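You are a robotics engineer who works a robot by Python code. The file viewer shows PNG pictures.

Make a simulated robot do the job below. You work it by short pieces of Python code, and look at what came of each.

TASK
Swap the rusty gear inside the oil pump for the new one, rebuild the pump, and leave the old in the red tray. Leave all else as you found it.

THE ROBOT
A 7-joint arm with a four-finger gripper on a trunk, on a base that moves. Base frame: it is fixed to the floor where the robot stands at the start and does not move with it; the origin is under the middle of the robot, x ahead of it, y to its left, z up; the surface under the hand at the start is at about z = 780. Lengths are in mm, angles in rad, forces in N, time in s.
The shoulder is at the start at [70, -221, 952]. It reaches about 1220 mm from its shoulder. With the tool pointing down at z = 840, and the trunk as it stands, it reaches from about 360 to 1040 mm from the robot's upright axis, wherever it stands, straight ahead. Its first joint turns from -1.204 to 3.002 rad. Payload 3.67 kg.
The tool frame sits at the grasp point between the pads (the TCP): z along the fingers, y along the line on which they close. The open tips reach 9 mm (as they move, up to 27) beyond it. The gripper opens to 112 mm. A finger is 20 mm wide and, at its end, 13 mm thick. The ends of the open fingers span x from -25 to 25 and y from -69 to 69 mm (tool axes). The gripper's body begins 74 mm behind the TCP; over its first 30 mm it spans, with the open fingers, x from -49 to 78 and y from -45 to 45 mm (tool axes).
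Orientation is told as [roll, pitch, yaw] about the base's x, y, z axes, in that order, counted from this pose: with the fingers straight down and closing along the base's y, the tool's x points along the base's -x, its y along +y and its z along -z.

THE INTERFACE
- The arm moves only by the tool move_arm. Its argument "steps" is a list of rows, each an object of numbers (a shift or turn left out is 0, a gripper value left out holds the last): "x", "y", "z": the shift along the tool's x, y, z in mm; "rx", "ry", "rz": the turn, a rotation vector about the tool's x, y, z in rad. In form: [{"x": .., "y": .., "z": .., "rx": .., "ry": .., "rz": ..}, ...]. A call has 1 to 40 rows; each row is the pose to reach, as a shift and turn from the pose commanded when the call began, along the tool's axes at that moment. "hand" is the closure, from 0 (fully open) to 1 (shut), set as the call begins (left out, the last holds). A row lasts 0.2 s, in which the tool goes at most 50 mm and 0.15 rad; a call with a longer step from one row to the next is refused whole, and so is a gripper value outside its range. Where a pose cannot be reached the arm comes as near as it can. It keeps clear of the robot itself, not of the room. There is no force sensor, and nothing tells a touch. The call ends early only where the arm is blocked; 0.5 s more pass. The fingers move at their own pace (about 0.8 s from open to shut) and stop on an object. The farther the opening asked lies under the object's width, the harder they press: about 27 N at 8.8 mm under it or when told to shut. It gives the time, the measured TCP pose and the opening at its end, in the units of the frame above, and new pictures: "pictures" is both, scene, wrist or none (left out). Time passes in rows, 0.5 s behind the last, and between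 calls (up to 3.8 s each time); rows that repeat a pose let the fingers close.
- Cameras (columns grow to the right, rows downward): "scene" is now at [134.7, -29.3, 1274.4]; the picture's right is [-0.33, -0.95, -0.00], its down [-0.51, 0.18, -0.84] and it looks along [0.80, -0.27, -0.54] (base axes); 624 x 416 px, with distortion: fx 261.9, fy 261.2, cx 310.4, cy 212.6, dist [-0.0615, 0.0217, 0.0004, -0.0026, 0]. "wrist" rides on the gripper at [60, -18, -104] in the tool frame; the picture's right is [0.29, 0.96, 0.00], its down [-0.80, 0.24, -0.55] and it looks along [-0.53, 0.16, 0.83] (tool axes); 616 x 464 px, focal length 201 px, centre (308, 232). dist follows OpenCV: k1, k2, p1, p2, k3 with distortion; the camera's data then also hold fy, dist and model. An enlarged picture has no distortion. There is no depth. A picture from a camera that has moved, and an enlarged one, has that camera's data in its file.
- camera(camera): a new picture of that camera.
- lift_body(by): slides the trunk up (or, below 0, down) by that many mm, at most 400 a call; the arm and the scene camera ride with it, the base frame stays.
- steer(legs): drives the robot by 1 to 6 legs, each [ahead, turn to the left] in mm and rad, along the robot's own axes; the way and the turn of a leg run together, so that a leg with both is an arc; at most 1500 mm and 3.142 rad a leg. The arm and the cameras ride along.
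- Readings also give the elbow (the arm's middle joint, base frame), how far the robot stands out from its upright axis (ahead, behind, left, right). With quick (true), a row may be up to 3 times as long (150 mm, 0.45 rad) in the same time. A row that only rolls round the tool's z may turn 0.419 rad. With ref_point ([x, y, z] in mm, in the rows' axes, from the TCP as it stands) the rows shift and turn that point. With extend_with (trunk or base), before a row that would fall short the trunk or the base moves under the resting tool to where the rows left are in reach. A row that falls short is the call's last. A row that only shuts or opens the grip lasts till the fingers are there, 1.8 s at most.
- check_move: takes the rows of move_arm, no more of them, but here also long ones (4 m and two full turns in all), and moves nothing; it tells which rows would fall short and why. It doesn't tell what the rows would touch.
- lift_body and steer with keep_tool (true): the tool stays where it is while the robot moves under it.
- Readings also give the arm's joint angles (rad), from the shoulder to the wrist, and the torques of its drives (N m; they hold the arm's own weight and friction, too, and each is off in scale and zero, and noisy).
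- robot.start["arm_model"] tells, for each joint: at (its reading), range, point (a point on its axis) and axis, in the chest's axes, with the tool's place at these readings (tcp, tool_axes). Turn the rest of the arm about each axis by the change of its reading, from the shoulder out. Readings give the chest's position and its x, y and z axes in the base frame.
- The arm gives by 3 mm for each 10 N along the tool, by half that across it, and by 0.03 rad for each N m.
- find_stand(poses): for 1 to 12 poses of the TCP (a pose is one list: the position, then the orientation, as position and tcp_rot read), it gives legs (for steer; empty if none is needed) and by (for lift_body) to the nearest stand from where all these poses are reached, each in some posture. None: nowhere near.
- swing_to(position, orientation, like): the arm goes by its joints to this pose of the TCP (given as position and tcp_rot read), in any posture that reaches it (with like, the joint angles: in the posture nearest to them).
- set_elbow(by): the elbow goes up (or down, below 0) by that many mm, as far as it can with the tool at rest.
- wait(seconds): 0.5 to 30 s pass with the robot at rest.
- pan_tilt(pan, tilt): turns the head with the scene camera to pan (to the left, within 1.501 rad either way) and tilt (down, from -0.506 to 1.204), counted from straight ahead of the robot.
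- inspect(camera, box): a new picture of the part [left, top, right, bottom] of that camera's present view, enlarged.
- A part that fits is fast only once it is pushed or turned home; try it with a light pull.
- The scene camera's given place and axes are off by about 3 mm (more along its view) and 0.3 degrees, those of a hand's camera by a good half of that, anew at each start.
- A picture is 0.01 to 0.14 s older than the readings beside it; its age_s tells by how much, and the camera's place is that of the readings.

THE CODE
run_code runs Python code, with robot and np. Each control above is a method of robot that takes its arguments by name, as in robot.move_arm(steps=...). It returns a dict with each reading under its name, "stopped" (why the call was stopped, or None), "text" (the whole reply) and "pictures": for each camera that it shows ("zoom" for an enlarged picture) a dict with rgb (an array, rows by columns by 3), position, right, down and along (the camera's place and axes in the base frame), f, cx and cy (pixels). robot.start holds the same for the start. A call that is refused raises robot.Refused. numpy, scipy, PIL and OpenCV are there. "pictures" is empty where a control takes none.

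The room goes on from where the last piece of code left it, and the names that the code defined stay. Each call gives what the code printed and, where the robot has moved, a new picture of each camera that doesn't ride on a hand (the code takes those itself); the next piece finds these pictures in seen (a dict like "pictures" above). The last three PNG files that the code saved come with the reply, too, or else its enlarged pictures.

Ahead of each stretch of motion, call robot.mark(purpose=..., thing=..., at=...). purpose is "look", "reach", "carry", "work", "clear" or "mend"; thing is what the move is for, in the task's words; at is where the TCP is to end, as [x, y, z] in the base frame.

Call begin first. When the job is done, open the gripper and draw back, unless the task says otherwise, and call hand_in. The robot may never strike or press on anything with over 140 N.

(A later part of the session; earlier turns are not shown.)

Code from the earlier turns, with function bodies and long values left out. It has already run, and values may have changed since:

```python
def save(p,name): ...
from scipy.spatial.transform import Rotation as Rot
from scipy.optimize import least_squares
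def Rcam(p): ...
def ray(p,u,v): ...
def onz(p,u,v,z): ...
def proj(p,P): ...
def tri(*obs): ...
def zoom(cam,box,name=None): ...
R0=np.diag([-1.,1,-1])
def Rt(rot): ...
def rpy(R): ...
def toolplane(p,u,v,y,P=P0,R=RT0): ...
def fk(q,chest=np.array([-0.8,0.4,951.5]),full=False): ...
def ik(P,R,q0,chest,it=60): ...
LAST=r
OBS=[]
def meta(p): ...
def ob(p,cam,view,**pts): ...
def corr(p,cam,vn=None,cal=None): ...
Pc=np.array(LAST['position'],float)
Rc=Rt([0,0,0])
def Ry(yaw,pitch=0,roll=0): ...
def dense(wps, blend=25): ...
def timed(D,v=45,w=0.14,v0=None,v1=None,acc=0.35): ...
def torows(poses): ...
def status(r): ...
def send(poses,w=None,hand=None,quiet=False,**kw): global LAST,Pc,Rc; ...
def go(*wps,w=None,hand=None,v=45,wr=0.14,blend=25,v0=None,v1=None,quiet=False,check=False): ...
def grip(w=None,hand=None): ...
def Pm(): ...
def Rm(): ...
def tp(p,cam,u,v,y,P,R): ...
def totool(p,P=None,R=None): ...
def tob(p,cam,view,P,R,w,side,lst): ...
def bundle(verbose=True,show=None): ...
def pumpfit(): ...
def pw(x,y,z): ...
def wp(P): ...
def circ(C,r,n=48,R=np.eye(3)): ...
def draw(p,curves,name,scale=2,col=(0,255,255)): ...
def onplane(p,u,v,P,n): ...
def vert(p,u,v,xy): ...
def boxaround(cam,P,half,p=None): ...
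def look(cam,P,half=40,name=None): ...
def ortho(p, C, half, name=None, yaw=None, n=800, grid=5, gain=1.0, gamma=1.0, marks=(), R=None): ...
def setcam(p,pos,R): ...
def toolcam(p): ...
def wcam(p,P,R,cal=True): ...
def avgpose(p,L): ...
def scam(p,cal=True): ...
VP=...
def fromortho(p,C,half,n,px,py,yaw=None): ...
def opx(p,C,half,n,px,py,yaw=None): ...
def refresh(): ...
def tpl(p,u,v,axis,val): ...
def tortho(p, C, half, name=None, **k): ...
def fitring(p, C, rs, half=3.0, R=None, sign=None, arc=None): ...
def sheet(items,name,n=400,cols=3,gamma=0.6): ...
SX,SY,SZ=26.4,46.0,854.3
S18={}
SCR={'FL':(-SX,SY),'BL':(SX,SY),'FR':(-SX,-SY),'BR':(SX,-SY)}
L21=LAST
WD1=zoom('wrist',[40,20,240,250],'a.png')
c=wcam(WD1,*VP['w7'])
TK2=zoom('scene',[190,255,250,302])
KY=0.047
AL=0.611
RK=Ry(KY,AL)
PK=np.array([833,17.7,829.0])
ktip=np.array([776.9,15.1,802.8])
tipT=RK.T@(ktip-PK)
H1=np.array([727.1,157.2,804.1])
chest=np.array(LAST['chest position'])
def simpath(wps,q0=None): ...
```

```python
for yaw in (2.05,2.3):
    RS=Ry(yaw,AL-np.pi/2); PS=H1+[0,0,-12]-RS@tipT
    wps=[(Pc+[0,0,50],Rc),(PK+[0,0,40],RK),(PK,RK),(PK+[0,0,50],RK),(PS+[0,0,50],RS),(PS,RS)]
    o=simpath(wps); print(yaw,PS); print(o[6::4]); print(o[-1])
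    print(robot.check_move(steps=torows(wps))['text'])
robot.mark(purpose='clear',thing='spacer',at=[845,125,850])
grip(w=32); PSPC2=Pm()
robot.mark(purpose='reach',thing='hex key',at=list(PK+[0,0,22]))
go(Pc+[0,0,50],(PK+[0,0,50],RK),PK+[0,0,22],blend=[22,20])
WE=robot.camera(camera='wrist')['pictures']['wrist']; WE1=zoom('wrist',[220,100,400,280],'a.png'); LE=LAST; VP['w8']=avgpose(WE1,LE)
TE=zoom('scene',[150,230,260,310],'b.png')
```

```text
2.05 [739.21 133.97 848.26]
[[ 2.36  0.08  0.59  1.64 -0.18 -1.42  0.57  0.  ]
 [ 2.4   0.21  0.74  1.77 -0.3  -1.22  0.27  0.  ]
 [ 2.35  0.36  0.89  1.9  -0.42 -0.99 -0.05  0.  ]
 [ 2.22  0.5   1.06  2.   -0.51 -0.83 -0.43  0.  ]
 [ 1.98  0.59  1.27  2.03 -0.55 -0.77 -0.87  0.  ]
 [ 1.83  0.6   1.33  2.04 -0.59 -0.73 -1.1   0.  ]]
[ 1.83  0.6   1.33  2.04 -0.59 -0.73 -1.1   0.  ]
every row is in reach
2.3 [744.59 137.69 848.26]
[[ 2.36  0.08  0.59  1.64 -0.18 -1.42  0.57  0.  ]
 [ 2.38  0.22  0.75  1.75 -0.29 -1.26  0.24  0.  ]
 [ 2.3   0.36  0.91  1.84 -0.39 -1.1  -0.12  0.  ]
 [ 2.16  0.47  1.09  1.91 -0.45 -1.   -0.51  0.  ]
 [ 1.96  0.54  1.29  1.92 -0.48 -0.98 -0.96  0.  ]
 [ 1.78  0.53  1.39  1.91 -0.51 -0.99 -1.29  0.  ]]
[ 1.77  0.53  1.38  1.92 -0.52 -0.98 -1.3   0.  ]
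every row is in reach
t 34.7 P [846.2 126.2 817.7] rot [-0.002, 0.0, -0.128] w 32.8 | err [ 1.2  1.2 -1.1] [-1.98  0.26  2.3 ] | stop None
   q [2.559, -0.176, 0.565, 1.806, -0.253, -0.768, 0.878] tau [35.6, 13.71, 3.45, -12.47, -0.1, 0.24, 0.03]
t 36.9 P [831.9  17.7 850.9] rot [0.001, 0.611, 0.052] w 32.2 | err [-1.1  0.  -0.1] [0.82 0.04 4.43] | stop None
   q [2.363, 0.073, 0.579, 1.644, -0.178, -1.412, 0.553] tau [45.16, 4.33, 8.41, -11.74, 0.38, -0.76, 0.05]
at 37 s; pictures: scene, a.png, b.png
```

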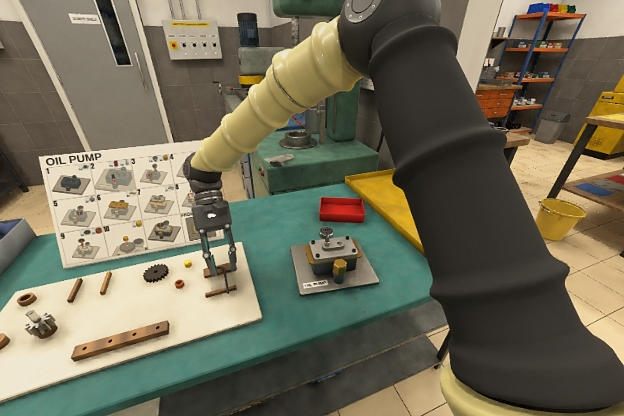

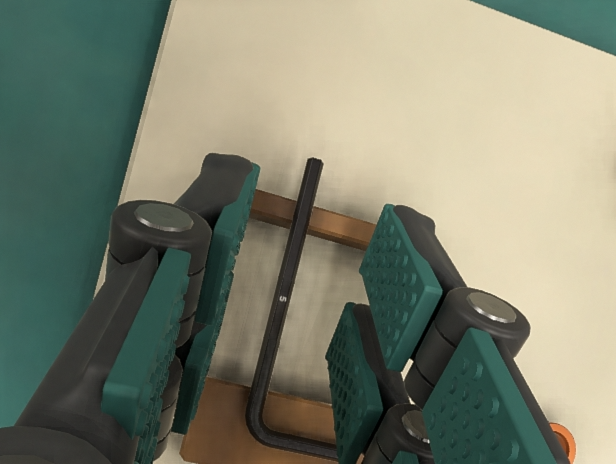

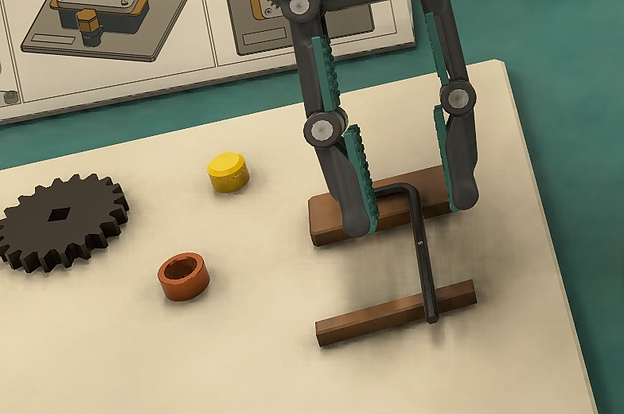

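```python
ob(WE1,'w','w8',k5=(283,299),ktip=(314,161)); ob(WD1,'w','w7',k5=(235,260),kshort=(395,408))
for k,z in S18.items():
    c=scam(z); X=fitring(c,pw(*SCR[k],SZ),[4.72],arc=(-100,100)); OBS[:]=[o for o in OBS if not(o[2]=='s1' and o[3]==k)]; ob(z,'s','s1',**{k:tuple(proj(c,X)[0])})
refresh(); bundle(show=['k5','ktip','kshort','h1','FL','BL','FR','BR','pin']); print(pumpfit())
c=wcam(WE1,*VP['w8']); P,R=VP['w8']
for uv in [(283,299),(313,160),(256,400)]:
    X=onz(c,*uv,805.3); print(X,R.T@(X-P))
print(P,Pc)
```

```text
cost 23.344317455867547 w [ 1.92 -0.53 -0.12] [-0.06 -1.51  1.88] s [ 2.68 -2.23 -1.  ] [ 4.98 -1.75 -5.14]
{'hw': np.float64(9.8108808081844), 'e': np.float64(0.62251626765389), '35.4': np.float64(24.58160554341305), '111.8': np.float64(7.2732860015022975)}
s0 [ 0.04  0.05 -0.06] [-0.31 -0.06 -0.08]
s1 [ 0.03 -0.03  0.04] [ 0.21  0.19 -0.06]
w0 [-0.03  0.14  0.01] [-0.25 -0.06 -0.76]
w1 [ 0.21 -0.11 -0.09] [0.34 0.56 0.46]
w2 [0.12 0.16 0.07] [-0.32 -0.32  0.53]
w3 [0.01 0.28 0.07] [-0.32 -0.01  0.06]
w4 [-0.06 -0.06 -0.06] [ 0.08 -0.07 -0.  ]
w5 [-0.79 -0.2  -0.8 ] [ 0.46 -0.53 -0.23]
w6 [ 0.23 -0.1   0.72] [-0.06  0.26  0.27]
w7 [-0.03 -0.01  0.03] [-0. -0.  0.]
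w8 [-0.01  0.03 -0.  ] [-0.04 -0.02  0.05]
k5 [823.91  17.21 805.72]
ktip [776.8   14.95 803.08]
kshort [866.47  52.25 804.01]
h1 [727.06 157.15 804.42]
FL [ 781.02 -203.18  854.98]
BL [ 832.66 -209.73  854.92]
FR [ 769.28 -294.48  855.01]
BR [ 821.99 -301.91  854.41]
pin [ 802.44 -235.58  890.48]
[]
fingers [ 0.3  0.3 -0.3  0.  -0.2  0.1 -0.5  0.5  0.3 -0.6 -0.3  0.3  0.2 -0.7 -0.1 -0.4 -0.4 -0.5  0.  -0.4  0.7 -0.5  0.3  0.3 -0.   1.1 -0.7 -0.8  0.4  0.9 -0.5
 -0.6  0.4  0.1]
(array([ 801.24, -252.32]), np.float64(-0.121568163203576), np.float64(-0.13317728724381847), np.float64(52.64084871493606), np.float64(92.42688029032372))
[823.7   17.61 805.3 ] [-18.83   0.78  42.23]
[777.52  14.03 805.3 ] [19.07 -0.41 68.83]
[857.09  18.57 805.3 ] [-46.17   0.01  23.04]
[832.58  17.22 850.68] [833.   17.7 851. ]
at 37 s; pictures: none, as the robot has not moved
```

```python
robot.mark(purpose='reach',thing='hex key',at=list(PK))
go(PK+[0.3,0,1.0],v=12)
grip(hand=1); LKG=LAST
WF=zoom('wrist',[220,100,400,280],'a.png')
robot.mark(purpose='carry',thing='hex key',at=list(PK+[0,0,30]))
go(PK+[0,0,30],v=20)
WF2=zoom('wrist',[220,100,400,280],'b.png'); TF=zoom('scene',[185,235,255,300],'c.png'); VP['w9']=avgpose(WF2,LAST)
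```

```text
t 38.0 P [833.3  17.2 830.4] rot [0.001, 0.611, 0.052] w 32.2 | err [ 0.  -0.5  0.4] [0.82 0.04 4.43] | stop None
   q [2.335, 0.072, 0.578, 1.648, -0.194, -1.386, 0.557] tau [45.51, 4.63, 8.69, -11.39, 0.46, -0.7, 0.02]
t 38.8 P [833.4  17.  830.3] rot [0.001, 0.611, 0.052] w 6.5 | err [ 0.1 -0.7  0.3] [0.82 0.04 4.43] | stop None
   q [2.335, 0.072, 0.578, 1.648, -0.194, -1.384, 0.557] tau [44.84, 3.88, 8.69, -11.19, 0.37, -0.83, 0.04]
t 40.0 P [833.5  18.  857.8] rot [0.001, 0.611, 0.052] w 6.5 | err [ 0.5  0.3 -1.2] [0.82 0.04 4.43] | stop None
   q [2.368, 0.077, 0.585, 1.639, -0.178, -1.424, 0.559] tau [44.78, 4.56, 8.89, -11.4, 0.54, -0.84, -0.06]
at 40 s; pictures: scene, a.png, b.png, c.png
```

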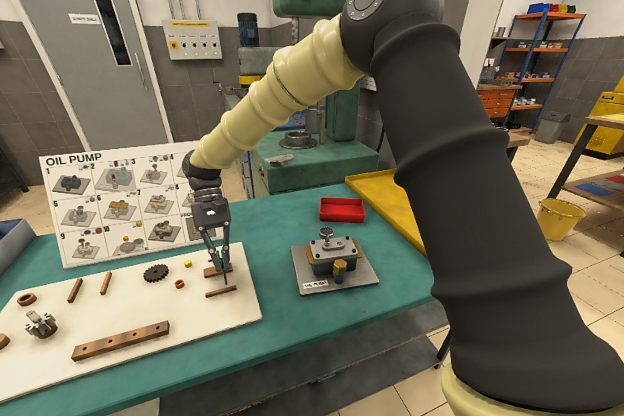

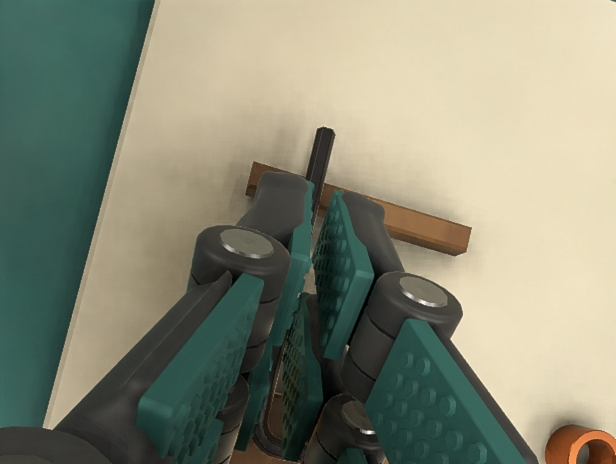

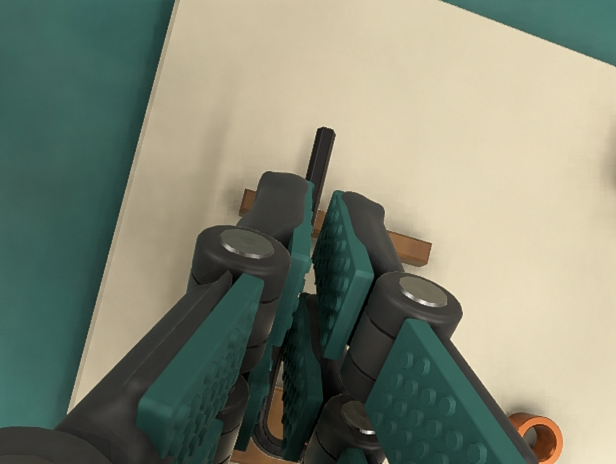

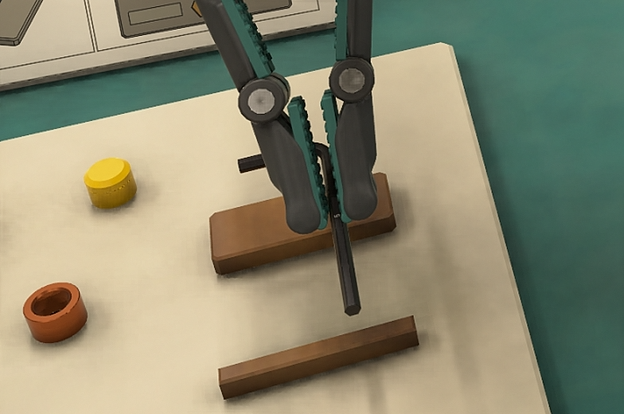

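```python
P,R=VP['w9']
X,e=tri((wcam(WF2,P,R),325,131),(scam(TF),352,309)); print(X,e,R.T@(X-P))
print(Rt(LKG['tcp_rot']).T@(np.array([776.8,15,803])-np.array(LKG['position'])), tpl(WF2,325,131,1,0))
GP=np.array([[x,y,27] for x in(-25,25) for y in(-17,17)]+[[x,y,z] for x in(-49,78) for y in(-45,45) for z in(-74,-125)]+[[x,y,-221] for x in(-60,60) for y in(-60,60)],float)
def clearance(poses,extra=None):
    for P,R in poses:
        A=P+GP@R.T; print(P,'fing z %.0f body z %.0f maxx %.0f'%(A[:4,2].min(),A[4:,2].min(),A[:,0].max()), '' if extra is None else P+R@extra)
tipT=np.array([31.6,-0.1,54.6]); kdirT=np.array([np.cos(AL),0,np.sin(AL)])
RS=Ry(2.15,AL-np.pi/2); PS=H1+[0,0,10]-RS@tipT
def slerp(A,B,s): return Rot.from_rotvec(Rot.from_matrix(B@A.T).as_rotvec()*s).as_matrix()@A
wps=[(np.array([800,70,900.]),slerp(RK,RS,0.45)),(PS+[0,0,28],RS),(PS,RS)]
poses=timed(dense([(Pc,Rc)]+wps,[30,14])); clearance(poses[::2],tipT); print(simpath(wps)[::3])
```

```text
[777.07  14.44 832.02] [0.24, 0.24] [31.41 -0.62 54.18]
[30.72  0.89 54.85] [29.77  0.   62.93]
[831.3   20.4  861.12] fing z 824 body z 894 maxx 1009 [774.81  16.55 833.3 ]
[824.18  31.68 869.96] fing z 832 body z 904 maxx 997 [771.05  24.18 836.79]
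[816.03  44.59 880.08] fing z 843 body z 918 maxx 983 [767.82  34.71 840.61]
[807.62  57.52 889.48] fing z 855 body z 932 maxx 967 [765.16  47.33 843.95]
[798.14  70.51 895.87] fing z 862 body z 936 maxx 950 [761.82  62.1  844.98]
[787.57  83.55 899.2 ] fing z 862 body z 921 maxx 933 [757.35  78.9  844.02]
[776.    96.65 899.71] fing z 860 body z 905 maxx 915 [751.4   97.45 841.63]
[764.2  109.76 899.57] fing z 859 body z 892 maxx 899 [744.32 117.31 840.18]
[752.42 122.84 899.43] fing z 861 body z 883 maxx 903 [736.03 137.95 840.42]
[743.49 132.76 895.13] fing z 859 body z 874 maxx 909 [728.78 153.79 837.51]
[741.57 134.89 871.31] fing z 835 body z 850 maxx 910 [727.1 157.2 814.1]
[[ 2.37  0.09  0.6   1.65 -0.19 -1.4   0.53  0.  ]
 [ 2.39  0.18  0.71  1.73 -0.27 -1.27  0.31  0.  ]
 [ 2.37  0.29  0.83  1.81 -0.35 -1.13  0.06  0.  ]
 [ 2.31  0.4   0.95  1.89 -0.42 -1.01 -0.2   0.  ]
 [ 2.19  0.5   1.08  1.95 -0.47 -0.91 -0.49  0.  ]
 [ 2.03  0.56  1.23  1.98 -0.5  -0.86 -0.82  0.  ]
 [ 1.88  0.58  1.36  1.98 -0.51 -0.87 -1.12  0.  ]]
at 40 s; pictures: none, as the robot has not moved
```

```python
tipT=np.array([31.3,-0.7,54.4]); H1=np.array([727.06,157.15,804.3]); PS=H1+[0,0,9]-RS@tipT
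robot.mark(purpose='carry',thing='hex key',at=list(PS))
go((np.array([800,70,900.]),slerp(RK,RS,0.45)),(PS+[0,0,28],RS),(PS,RS),blend=[30,14],v1=4)
WG1=look('wrist',H1+[0,0,8],40,'a.png'); TG1=look('scene',H1+[0,0,10],24,'b.png'); VP['w10']=avgpose(WG1,LAST); TG2=look('scene',H1+[0,0,45],60,'c.png')
```

```text
t 44.5 P [742.1 134.9 868.7] rot [0.002, -0.965, 2.144] w 6.5 | err [ 1.07  0.4  -1.45] [ 3.74  3.79 -4.36] | stop None
   q [1.831, 0.581, 1.358, 1.99, -0.52, -0.841, -1.183] tau [43.78, -2.64, 19.27, -4.01, 0.91, 0.6, 0.11]
at 45 s; pictures: scene, a.png, b.png, c.png
```

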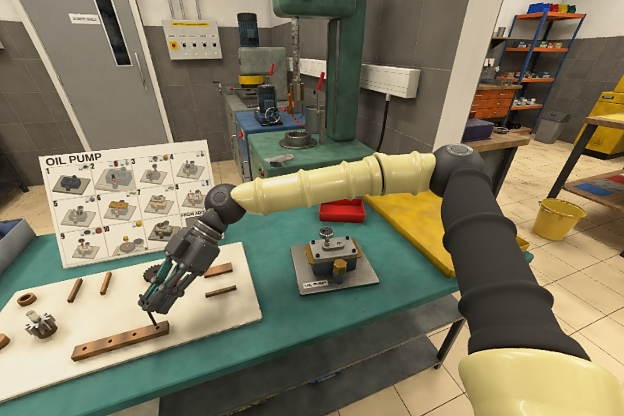

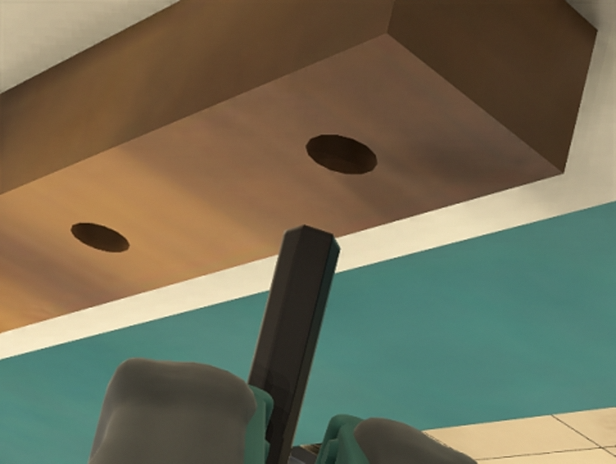

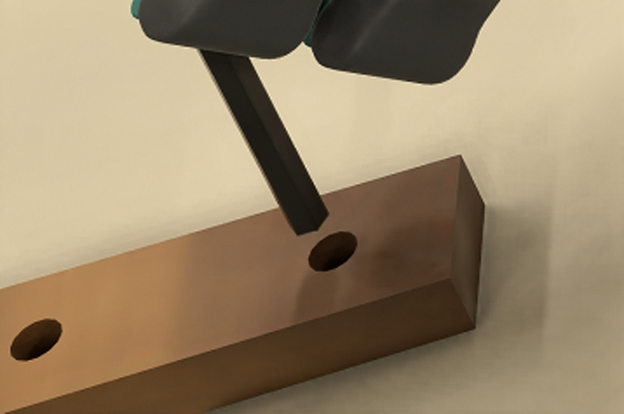

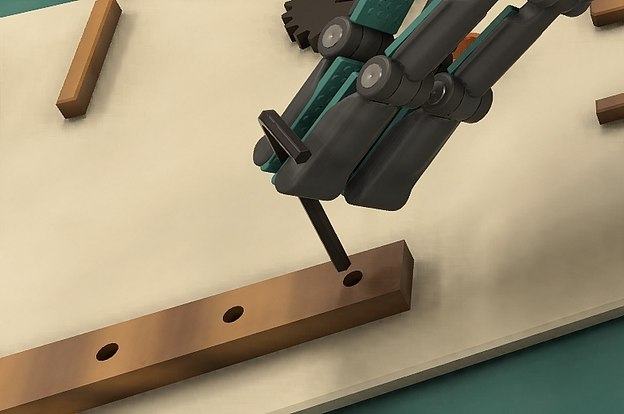

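```python
from scipy.ndimage import map_coordinates, gaussian_filter1d
def barline(p,A,B,r=2.8,slack=2.5,n=25,dbg=None):
    # centre line of a dark bar near segment A-B; returns two pixels on it
    g=np.log(p['rgb'].astype(float).mean(2)+25)
    a,b=proj(p,[A,B]); d=(b-a)/np.linalg.norm(b-a); nr=np.array([-d[1],d[0]])
    L=[];Rr=[];ts=np.linspace(0,1,n)
    for t in ts:
        X=np.array(A)+(np.array(B)-np.array(A))*t; c=proj(p,X)[0]; sc=p['f']/((X-p['position'])@p['along'])
        s=np.arange(-(r+slack)*sc*1.15,(r+slack)*sc*1.15,0.25); v=map_coordinates(g,[c[1]+s*nr[1],c[0]+s*nr[0]],order=1)
        dv=gaussian_filter1d(v,4,order=1); m=len(s)//2
        L.append(c+s[np.argmin(dv[:m])]*nr); Rr.append(c+s[m+np.argmax(dv[m:])]*nr)
    L=np.array(L);Rr=np.array(Rr); out=[]
    for E in (L,Rr):
        u=(E-a)@d; w=(E-a)@nr; k=np.ones(len(u),bool)
        for _ in range(4):
            co=np.polyfit(u[k],w[k],1); e=np.abs(w-np.polyval(co,u)); k=e<=max(np.percentile(e,70),0.5)
        out.append(co)
    co=(out[0]+out[1])/2; Ln=np.linalg.norm(b-a)
    if dbg is not None: dbg.append((L,Rr))
    return a+co[1]*nr, a+Ln*d+np.polyval(co,Ln)*nr, (out[1]-out[0])[1], np.polyval(out[1]-out[0],Ln)
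def planeof(p,a,b):
    o,d1=ray(p,*a); _,d2=ray(p,*b); n=np.cross(d1,d2); n/=np.linalg.norm(n); return n,n@o
def lineat(pl,z):
    A=np.array([q[0][:2] for q in pl]); b=np.array([q[1]-q[0][2]*z for q in pl]); return np.r_[np.linalg.lstsq(A,b,rcond=None)[0],z]
cw=wcam(WG1,*VP['w10']); cs=scam(TG1)
hw_=fitring(cw,H1,[3.4]); hs_=fitring(cs,H1,[3.4]); print('hole',hw_,hs_)
hole,e=tri((cw,*proj(cw,hw_)[0]),(cs,*proj(cs,hs_)[0])); print(hole,e)
tip0=VP['w10'][0]+VP['w10'][1]@tipT; print('tip0',tip0)
lw=barline(cw,tip0+[0,0,3],tip0+[0,0,15]); ls=barline(cs,tip0+[0,0,5],tip0+[0,0,28]); print(lw,ls)
pl=[planeof(cw,*lw[:2]),planeof(cs,*ls[:2])]
for z in (804.3,812,840): print(lineat(pl,z))
T=lineat(pl,812.0)
draw(cw,[circ(hw_,3.4),circ(T,2.88,6),np.array([lineat(pl,804.3),lineat(pl,840)])],'a.png'); draw(cs,[circ(hs_,3.4),circ(T,2.88,6),np.array([lineat(pl,804.3),lineat(pl,840)])],'b.png')
```

```text
hole [727.21 156.39 804.3 ] [727.61 157.59 804.3 ]
[727.12 157.09 804.37] [0.5, 0.5]
tip0 [727.91 157.67 812.99]
(array([304.34, 270.36]), array([275.49, 389.64]), np.float64(56.925525847071604), np.float64(56.26479798943755)) (array([299.96, 200.51]), array([253.31, 110.05]), np.float64(38.816071433714576), np.float64(39.21386972605035))
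[726.91 158.06 804.3 ]
[726.93 158.03 812.  ]
[726.99 157.93 840.  ]
at 45 s; pictures: a.png, b.png
```

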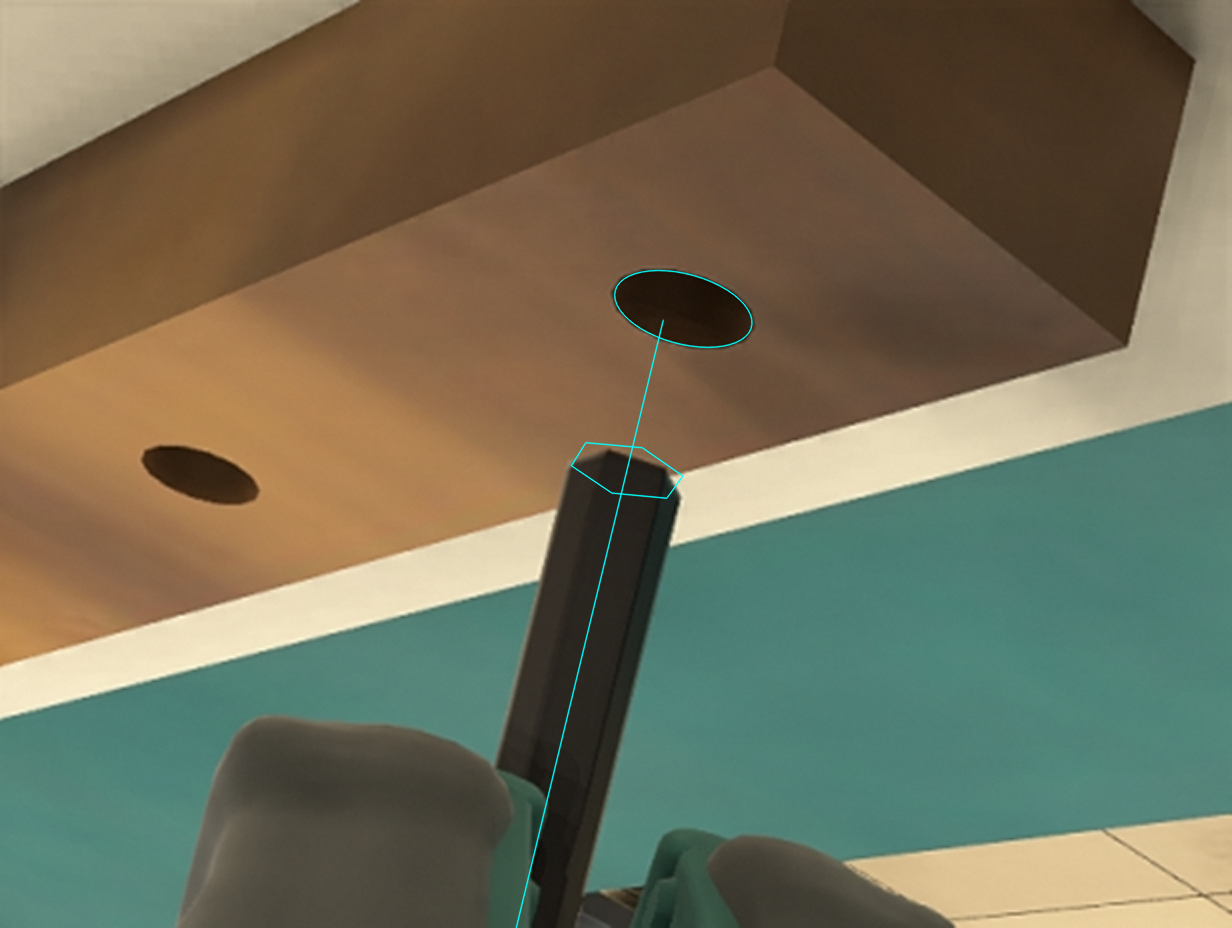

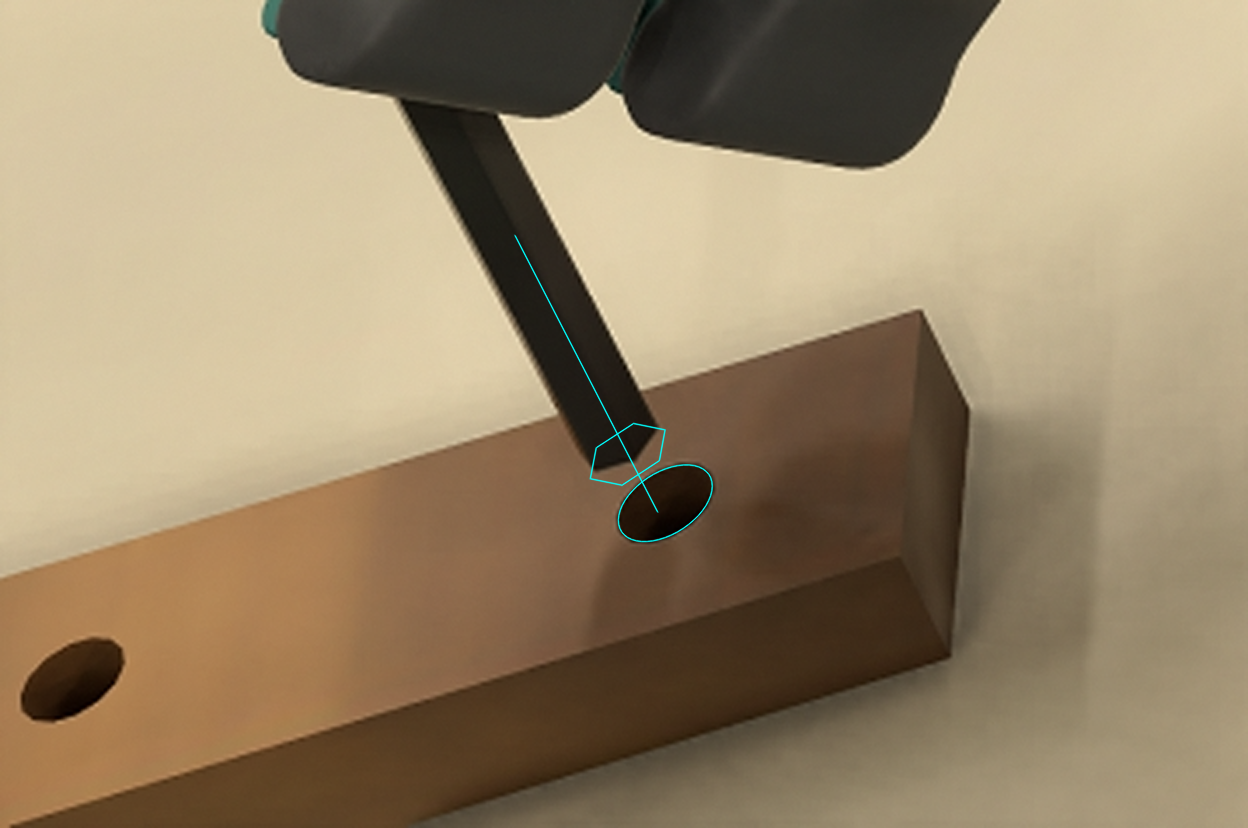

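```python
def keyoff(H,rh,tip0,wspan=(3,15),sspan=(5,28),names=('a.png','b.png'),zt=None):
    zw=look('wrist',H+[0,0,8],40); zs=look('scene',H+[0,0,10],24); P,R=avgpose(zw,LAST)
    cw=wcam(zw,P,R); cs=scam(zs); t=P+R@tip0
    hw_=fitring(cw,H,rh); hs_=fitring(cs,H,rh)
    lw=barline(cw,t+[0,0,wspan[0]],t+[0,0,wspan[1]]); ls=barline(cs,t+[0,0,sspan[0]],t+[0,0,sspan[1]])
    pl=[planeof(cw,*lw[:2]),planeof(cs,*ls[:2])]
    A=np.array([q[0][:2] for q in pl]); b=np.array([pl[0][1]-pl[0][0]@hw_,pl[1][1]-pl[1][0]@hs_]); d=np.linalg.solve(A,b)
    print('tip',t,'holes',hw_,hs_,'offset',d,'lean per 100',(lineat(pl,900)-lineat(pl,800))[:2])
    L=np.array([lineat(pl,H[2]),lineat(pl,H[2]+35)])
    draw(cw,[circ(hw_,rh[0]),L],names[0],scale=1); draw(cs,[circ(hs_,rh[0]),L],names[1],scale=1)
    return d
robot.mark(purpose='carry',thing='hex key',at=list(Pc+[-0.3,-1,-21]))
go(Pc+[-0.3,-1.0,-6],v=4)
d=keyoff(H1,[3.55],tipT)
```

```text
t 45.6 P [741.  133.2 863.3] rot [0.002, -0.963, 2.144] w 6.5 | err [ 0.27 -0.3  -0.85] [ 2.06  2.71 -4.36] | stop None
   q [1.826, 0.581, 1.351, 1.993, -0.525, -0.836, -1.189] tau [43.22, -2.55, 19.61, -4.53, 1.03, 0.6, -0.04]
tip [727.29 157.23 806.64] holes [726.8  157.38 804.3 ] [727.68 157.64 804.3 ] offset [-0.11 -0.38] lean per 100 [ 0.69 -0.27]
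at 46 s; pictures: scene, a.png, b.png
```

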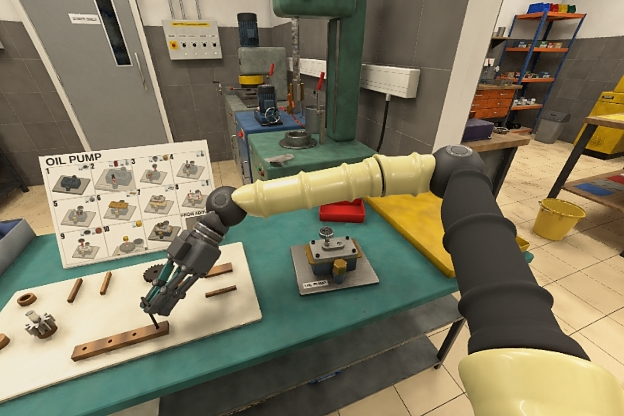

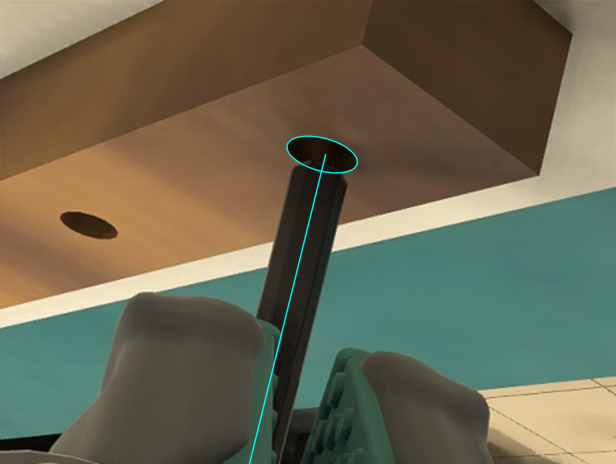

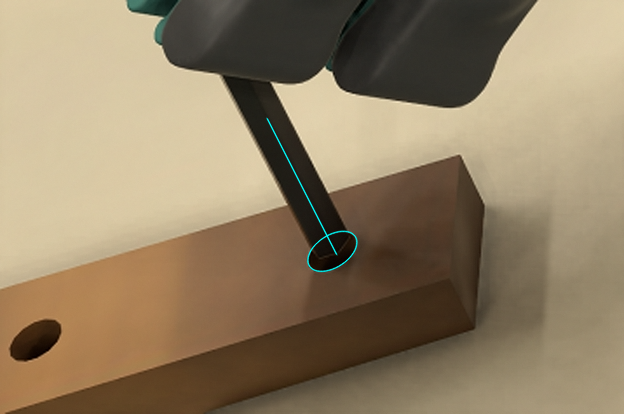

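```python
go(Pc+[0.05,0.25,-14],v=4)
WG2=look('wrist',H1+[0,0,8],40,'a.png'); TG3=look('scene',H1+[0,0,40],55,'b.png'); print(Pm()+Rm()@tipT); PSTAND=(Pc.copy(),Rc.copy())
```

```text
t 47.3 P [741.4 133.3 849.7] rot [0.002, -0.965, 2.144] w 6.5 | err [ 0.62 -0.45 -0.45] [ 3.74  3.79 -4.36] | stop None
   q [1.801, 0.583, 1.349, 1.995, -0.548, -0.827, -1.192] tau [43.35, -1.07, 20.25, -2.81, 0.84, 0.58, 0.03]
[727.31 156.22 792.99]
at 47 s; pictures: scene, a.png, b.png
```

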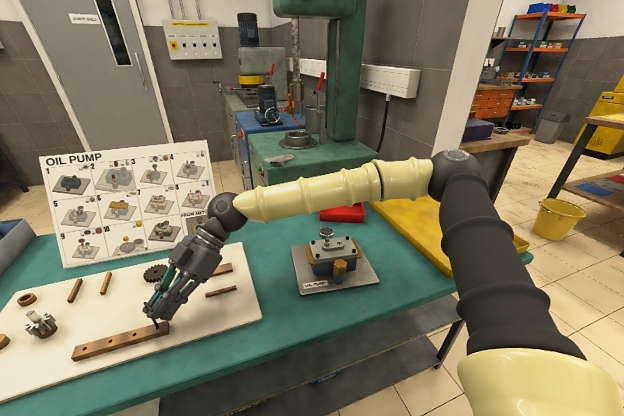

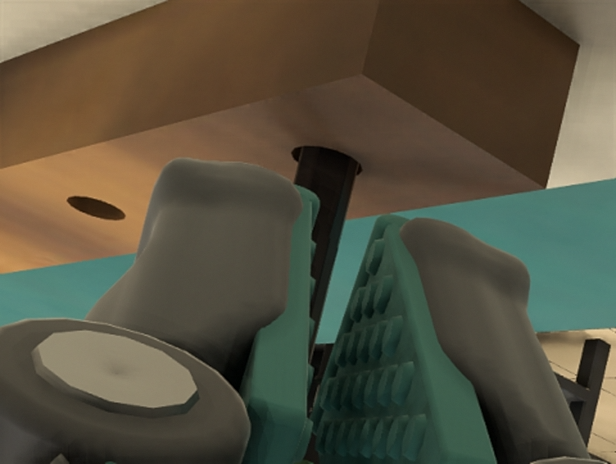

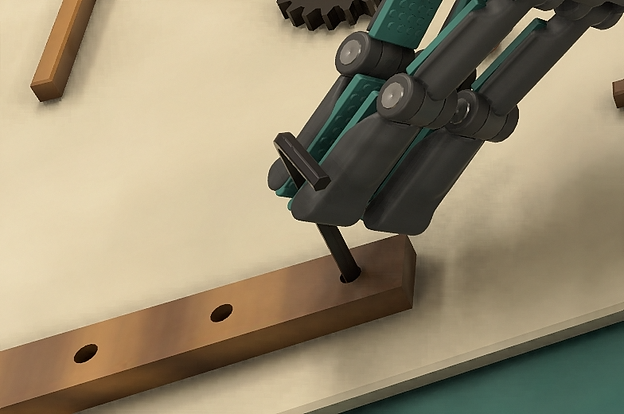

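```python
RV=Ry(3.72); wps=[(Pc-Rc[:,2]*45,Rc),(np.array([750,150,935.]),slerp(Rc,RV,0.6)),(np.array([712,147,925.]),RV),(np.array([712,147,880.]),RV)]
print(simpath(wps)[::3]); print(robot.check_move(steps=torows(wps))['text'])
robot.mark(purpose='clear',thing='hex key',at=list(Pc))
go(Pc+[0,0,-1.5],w=28,v=2)
TG4=look('scene',H1+[0,0,45],55,'b.png'); WG3=zoom('wrist',[230,110,410,330],'a.png'); VP['w11']=avgpose(WG3,LAST)
```

```text
[[ 1.81  0.6   1.36  1.98 -0.54 -0.87 -1.2   0.  ]
 [ 1.87  0.53  1.41  1.9  -0.59 -1.1  -1.38  0.  ]
 [ 1.93  0.42  1.45  1.84 -0.7  -1.28 -1.58  0.  ]
 [ 1.99  0.34  1.47  1.84 -0.84 -1.39 -1.79  0.  ]
 [ 2.04  0.3   1.48  1.93 -1.01 -1.43 -1.97  0.  ]
 [ 2.04  0.28  1.46  2.01 -1.15 -1.4  -2.05  0.  ]]
every row is in reach
t 48.5 P [741.  134.8 848.6] rot [0.002, -0.965, 2.144] w 28.0 | err [ 0.22  1.05 -0.05] [ 3.74  3.79 -4.36] | stop None
   q [1.799, 0.581, 1.347, 1.995, -0.548, -0.826, -1.194] tau [42.89, -1.56, 19.93, -2.9, 1.06, 0.7, -0.07]
at 49 s; pictures: scene, b.png, a.png
```

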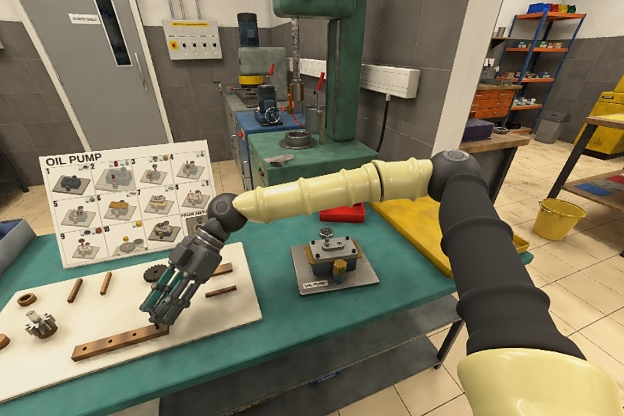

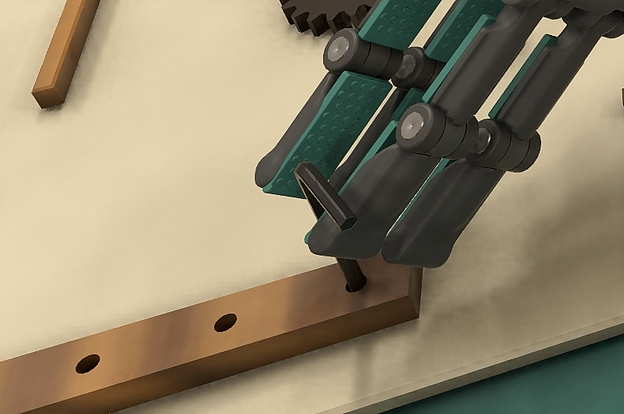

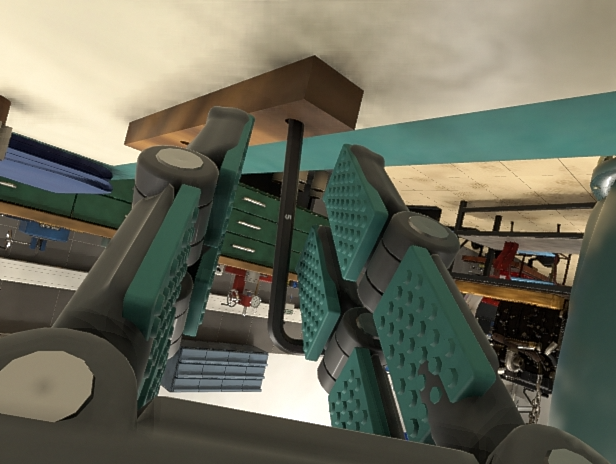

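```python
cw=wcam(WG3,*VP['w11']); cs=scam(TG4)
def keymodel(tip,R,Ll=90,Ls=33,rb=7.5):
    # R: columns = short-arm direction, normal, up along the long arm
    t=np.linspace(0,np.pi/2,8); pts=[[0,0,0]]+[[rb-rb*np.cos(a),0,Ll-rb+rb*np.sin(a)] for a in t]+[[Ls,0,Ll]]
    return np.array(tip)+np.array(pts)@R.T
def keyR(az,lean,side=0): return Rot.from_euler('z',az).as_matrix()@Rot.from_euler('y',lean).as_matrix()@Rot.from_euler('x',side).as_matrix()
def segdist(p,pts,uv):
    U=proj(p,pts); best=None
    for a_,b_ in zip(U[:-1],U[1:]):
        d=b_-a_; t=np.clip((uv-a_)@d/(d@d),0,1); e=uv-a_-t*d; s=np.sign(d[0]*e[1]-d[1]*e[0])*np.linalg.norm(e)
        if best is None or abs(s)<abs(best): best=s
    return best
def f(x):
    M=keymodel(x[:3],keyR(*x[3:]))
    res=[segdist(cw,M,np.array(uv,float)) for uv in [(295,130),(288,218),(278,305),(297,347)]]+[segdist(cs,M,np.array(uv,float)) for uv in [(354,280),(348,268),(312,200),(325,193)]]
    res+=list(proj(cs,M[-1])[0]-[349,224]); res+=[(x[2]-790.5)/0.7]
    return res
s=least_squares(f,[727,157,790.5,3.72,0.1,0]); print(s.x[:3],s.x[3:]*1000,s.fun); KS=s.x
M=keymodel(KS[:3],keyR(*KS[3:])); draw(cw,[M],'a.png'); draw(cs,[M],'b.png')
```

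```text
[726.74 157.61 792.66] [3751.22  127.73    9.31] [ 1.48 -1.27 -0.93  0.88  0.35  0.3  -1.82 -2.04  1.22 -0.11  3.08]
at 49 s; pictures: a.png, b.png
```

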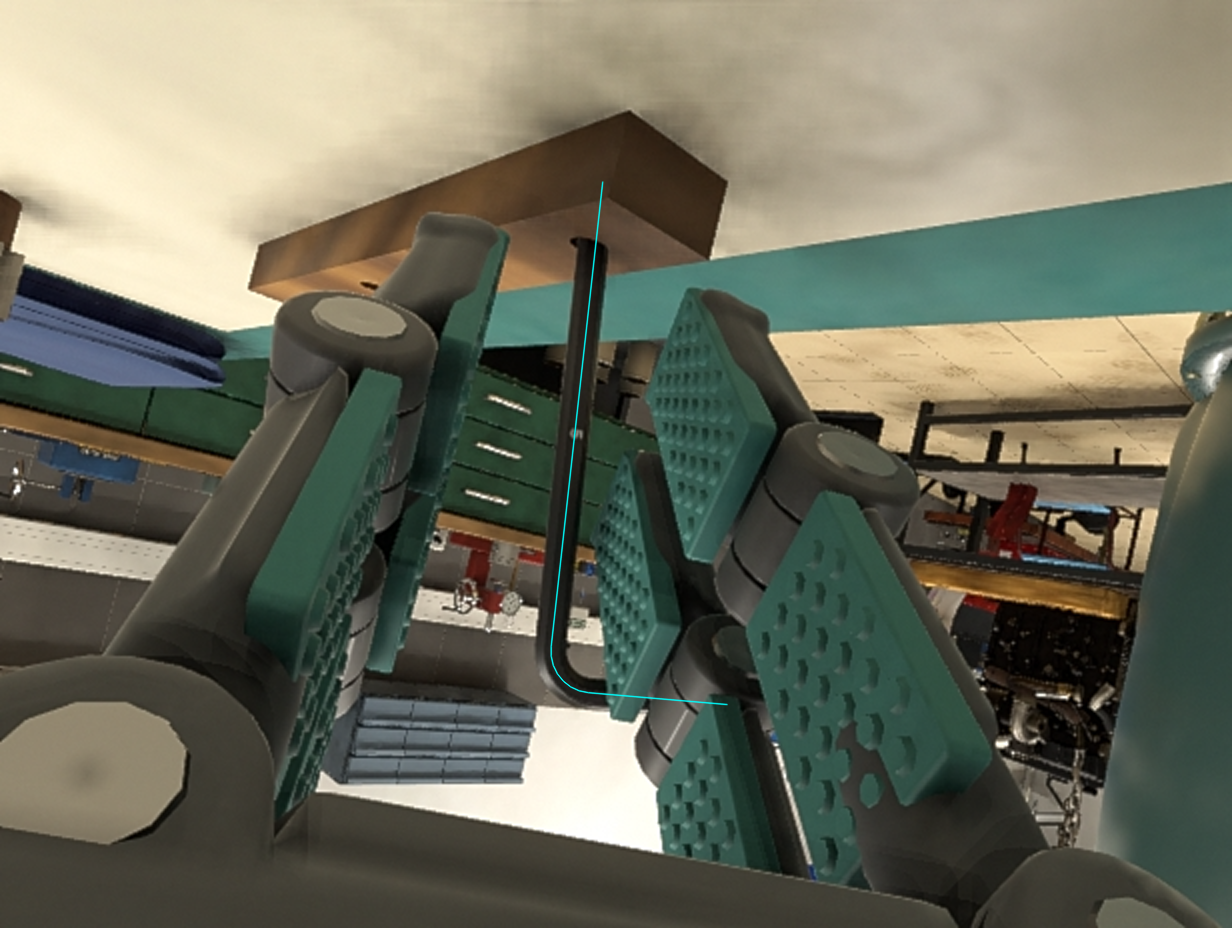

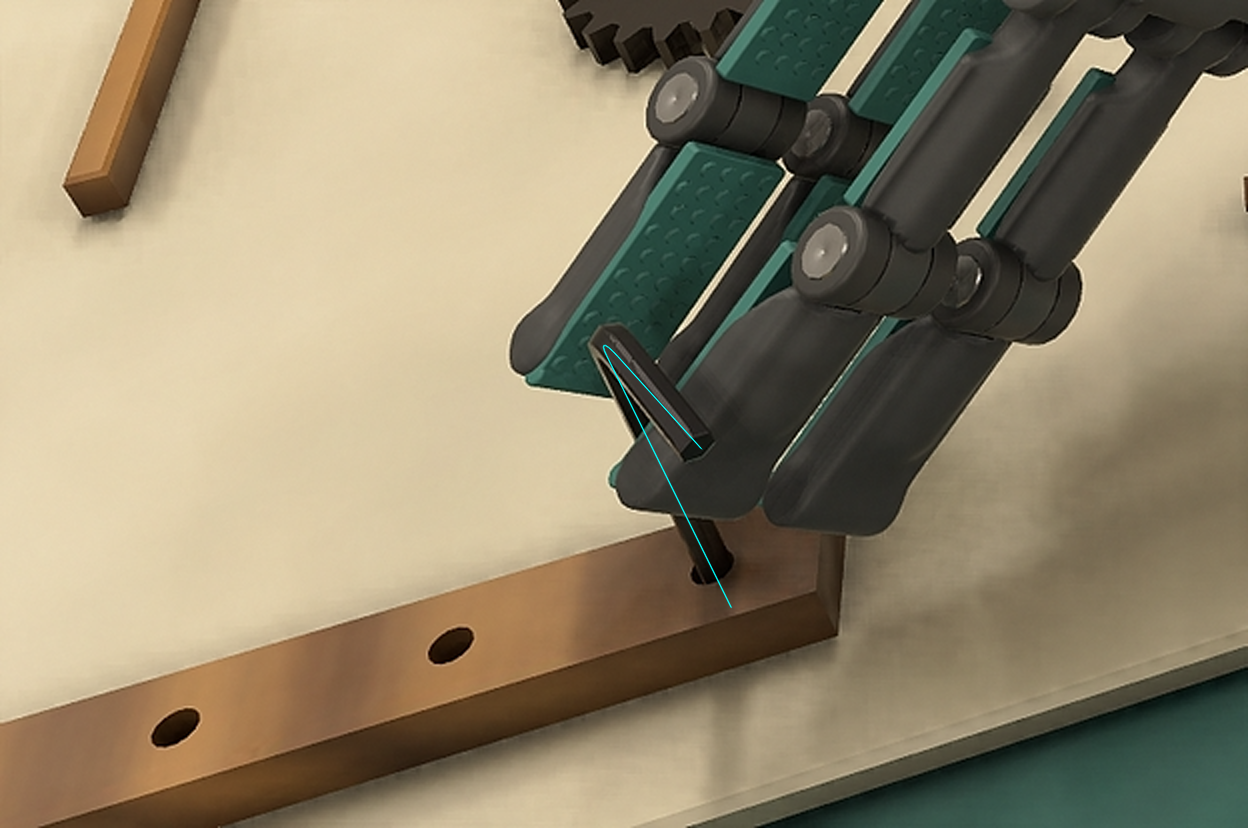

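```python
Rk=keyR(*KS[3:]); RG=Rk@R0; PG=KS[:3]+Rk@np.array([15,0,87.]); print(PG,rpy(RG))
PH=PG+Rk[:,2]*42
wps=[(Pc-Rc[:,2]*48+[0,0,3],Rc),(np.array([745,128,935.]),slerp(Rc,RG,0.6)),(PH+Rk[:,2]*12,RG),(PH,RG)]
poses=timed(dense([(Pc,Rc)]+wps,[15,25,6]))
def densepts(M,step=2):
    return np.vstack([np.linspace(a_,b_,max(2,int(np.linalg.norm(b_-a_)/step))) for a_,b_ in zip(M[:-1],M[1:])])
def boxdist(pts,lo,hi): return np.linalg.norm(np.maximum(0,np.maximum(np.array(lo)-pts,pts-np.array(hi))),axis=1).min()
def fingerdist(P,R,w,pts):
    q=(pts-P)@R; return min(boxdist(q,[-27,w/2,-74],[27,w/2+20,27]),boxdist(q,[-27,-w/2-20,-74],[27,-w/2,27]),boxdist(q,[-49,-45,-130],[78,45,-74]))
KP=densepts(M); print([round(fingerdist(P,R,28,KP)) for P,R in poses]); print(simpath(wps)[-1])
```

```text
[704.99 143.41 877.03] [ 0.01  0.13 -2.53]
[8, 25, 28, 28, 28, 29, 30, 31, 31, 31, 30, 28, 26, 26, 26, 26, 18]
[ 2.11  0.32  1.47  2.09 -1.21 -1.34 -2.02  0.  ]
at 49 s; pictures: none, as the robot has not moved
```

```python
robot.mark(purpose='reach',thing='hex key',at=list(PH))
go(*wps,blend=[15,25,6],v=35)
WH=zoom('wrist',[240,130,380,290],'a.png'); VP['w12']=avgpose(WH,LAST); TH=look('scene',H1+[-10,-10,65],55,'b.png')
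cw=wcam(WH,*VP['w12']); cs=scam(TH); draw(cw,[M],'a.png'); draw(cs,[M],'b.png')
```

```text
t 52.6 P [700.  141.  919.4] rot [0.008, 0.129, -2.534] w 28.0 | err [-0.38  0.34  0.71] [ 1.79 -0.3  -1.87] | stop None
   q [2.112, 0.316, 1.47, 2.089, -1.204, -1.34, -2.023] tau [37.8, 1.3, 16.78, -8.37, -0.29, 0.22, 0.1]
at 53 s; pictures: scene, a.png, b.png
```

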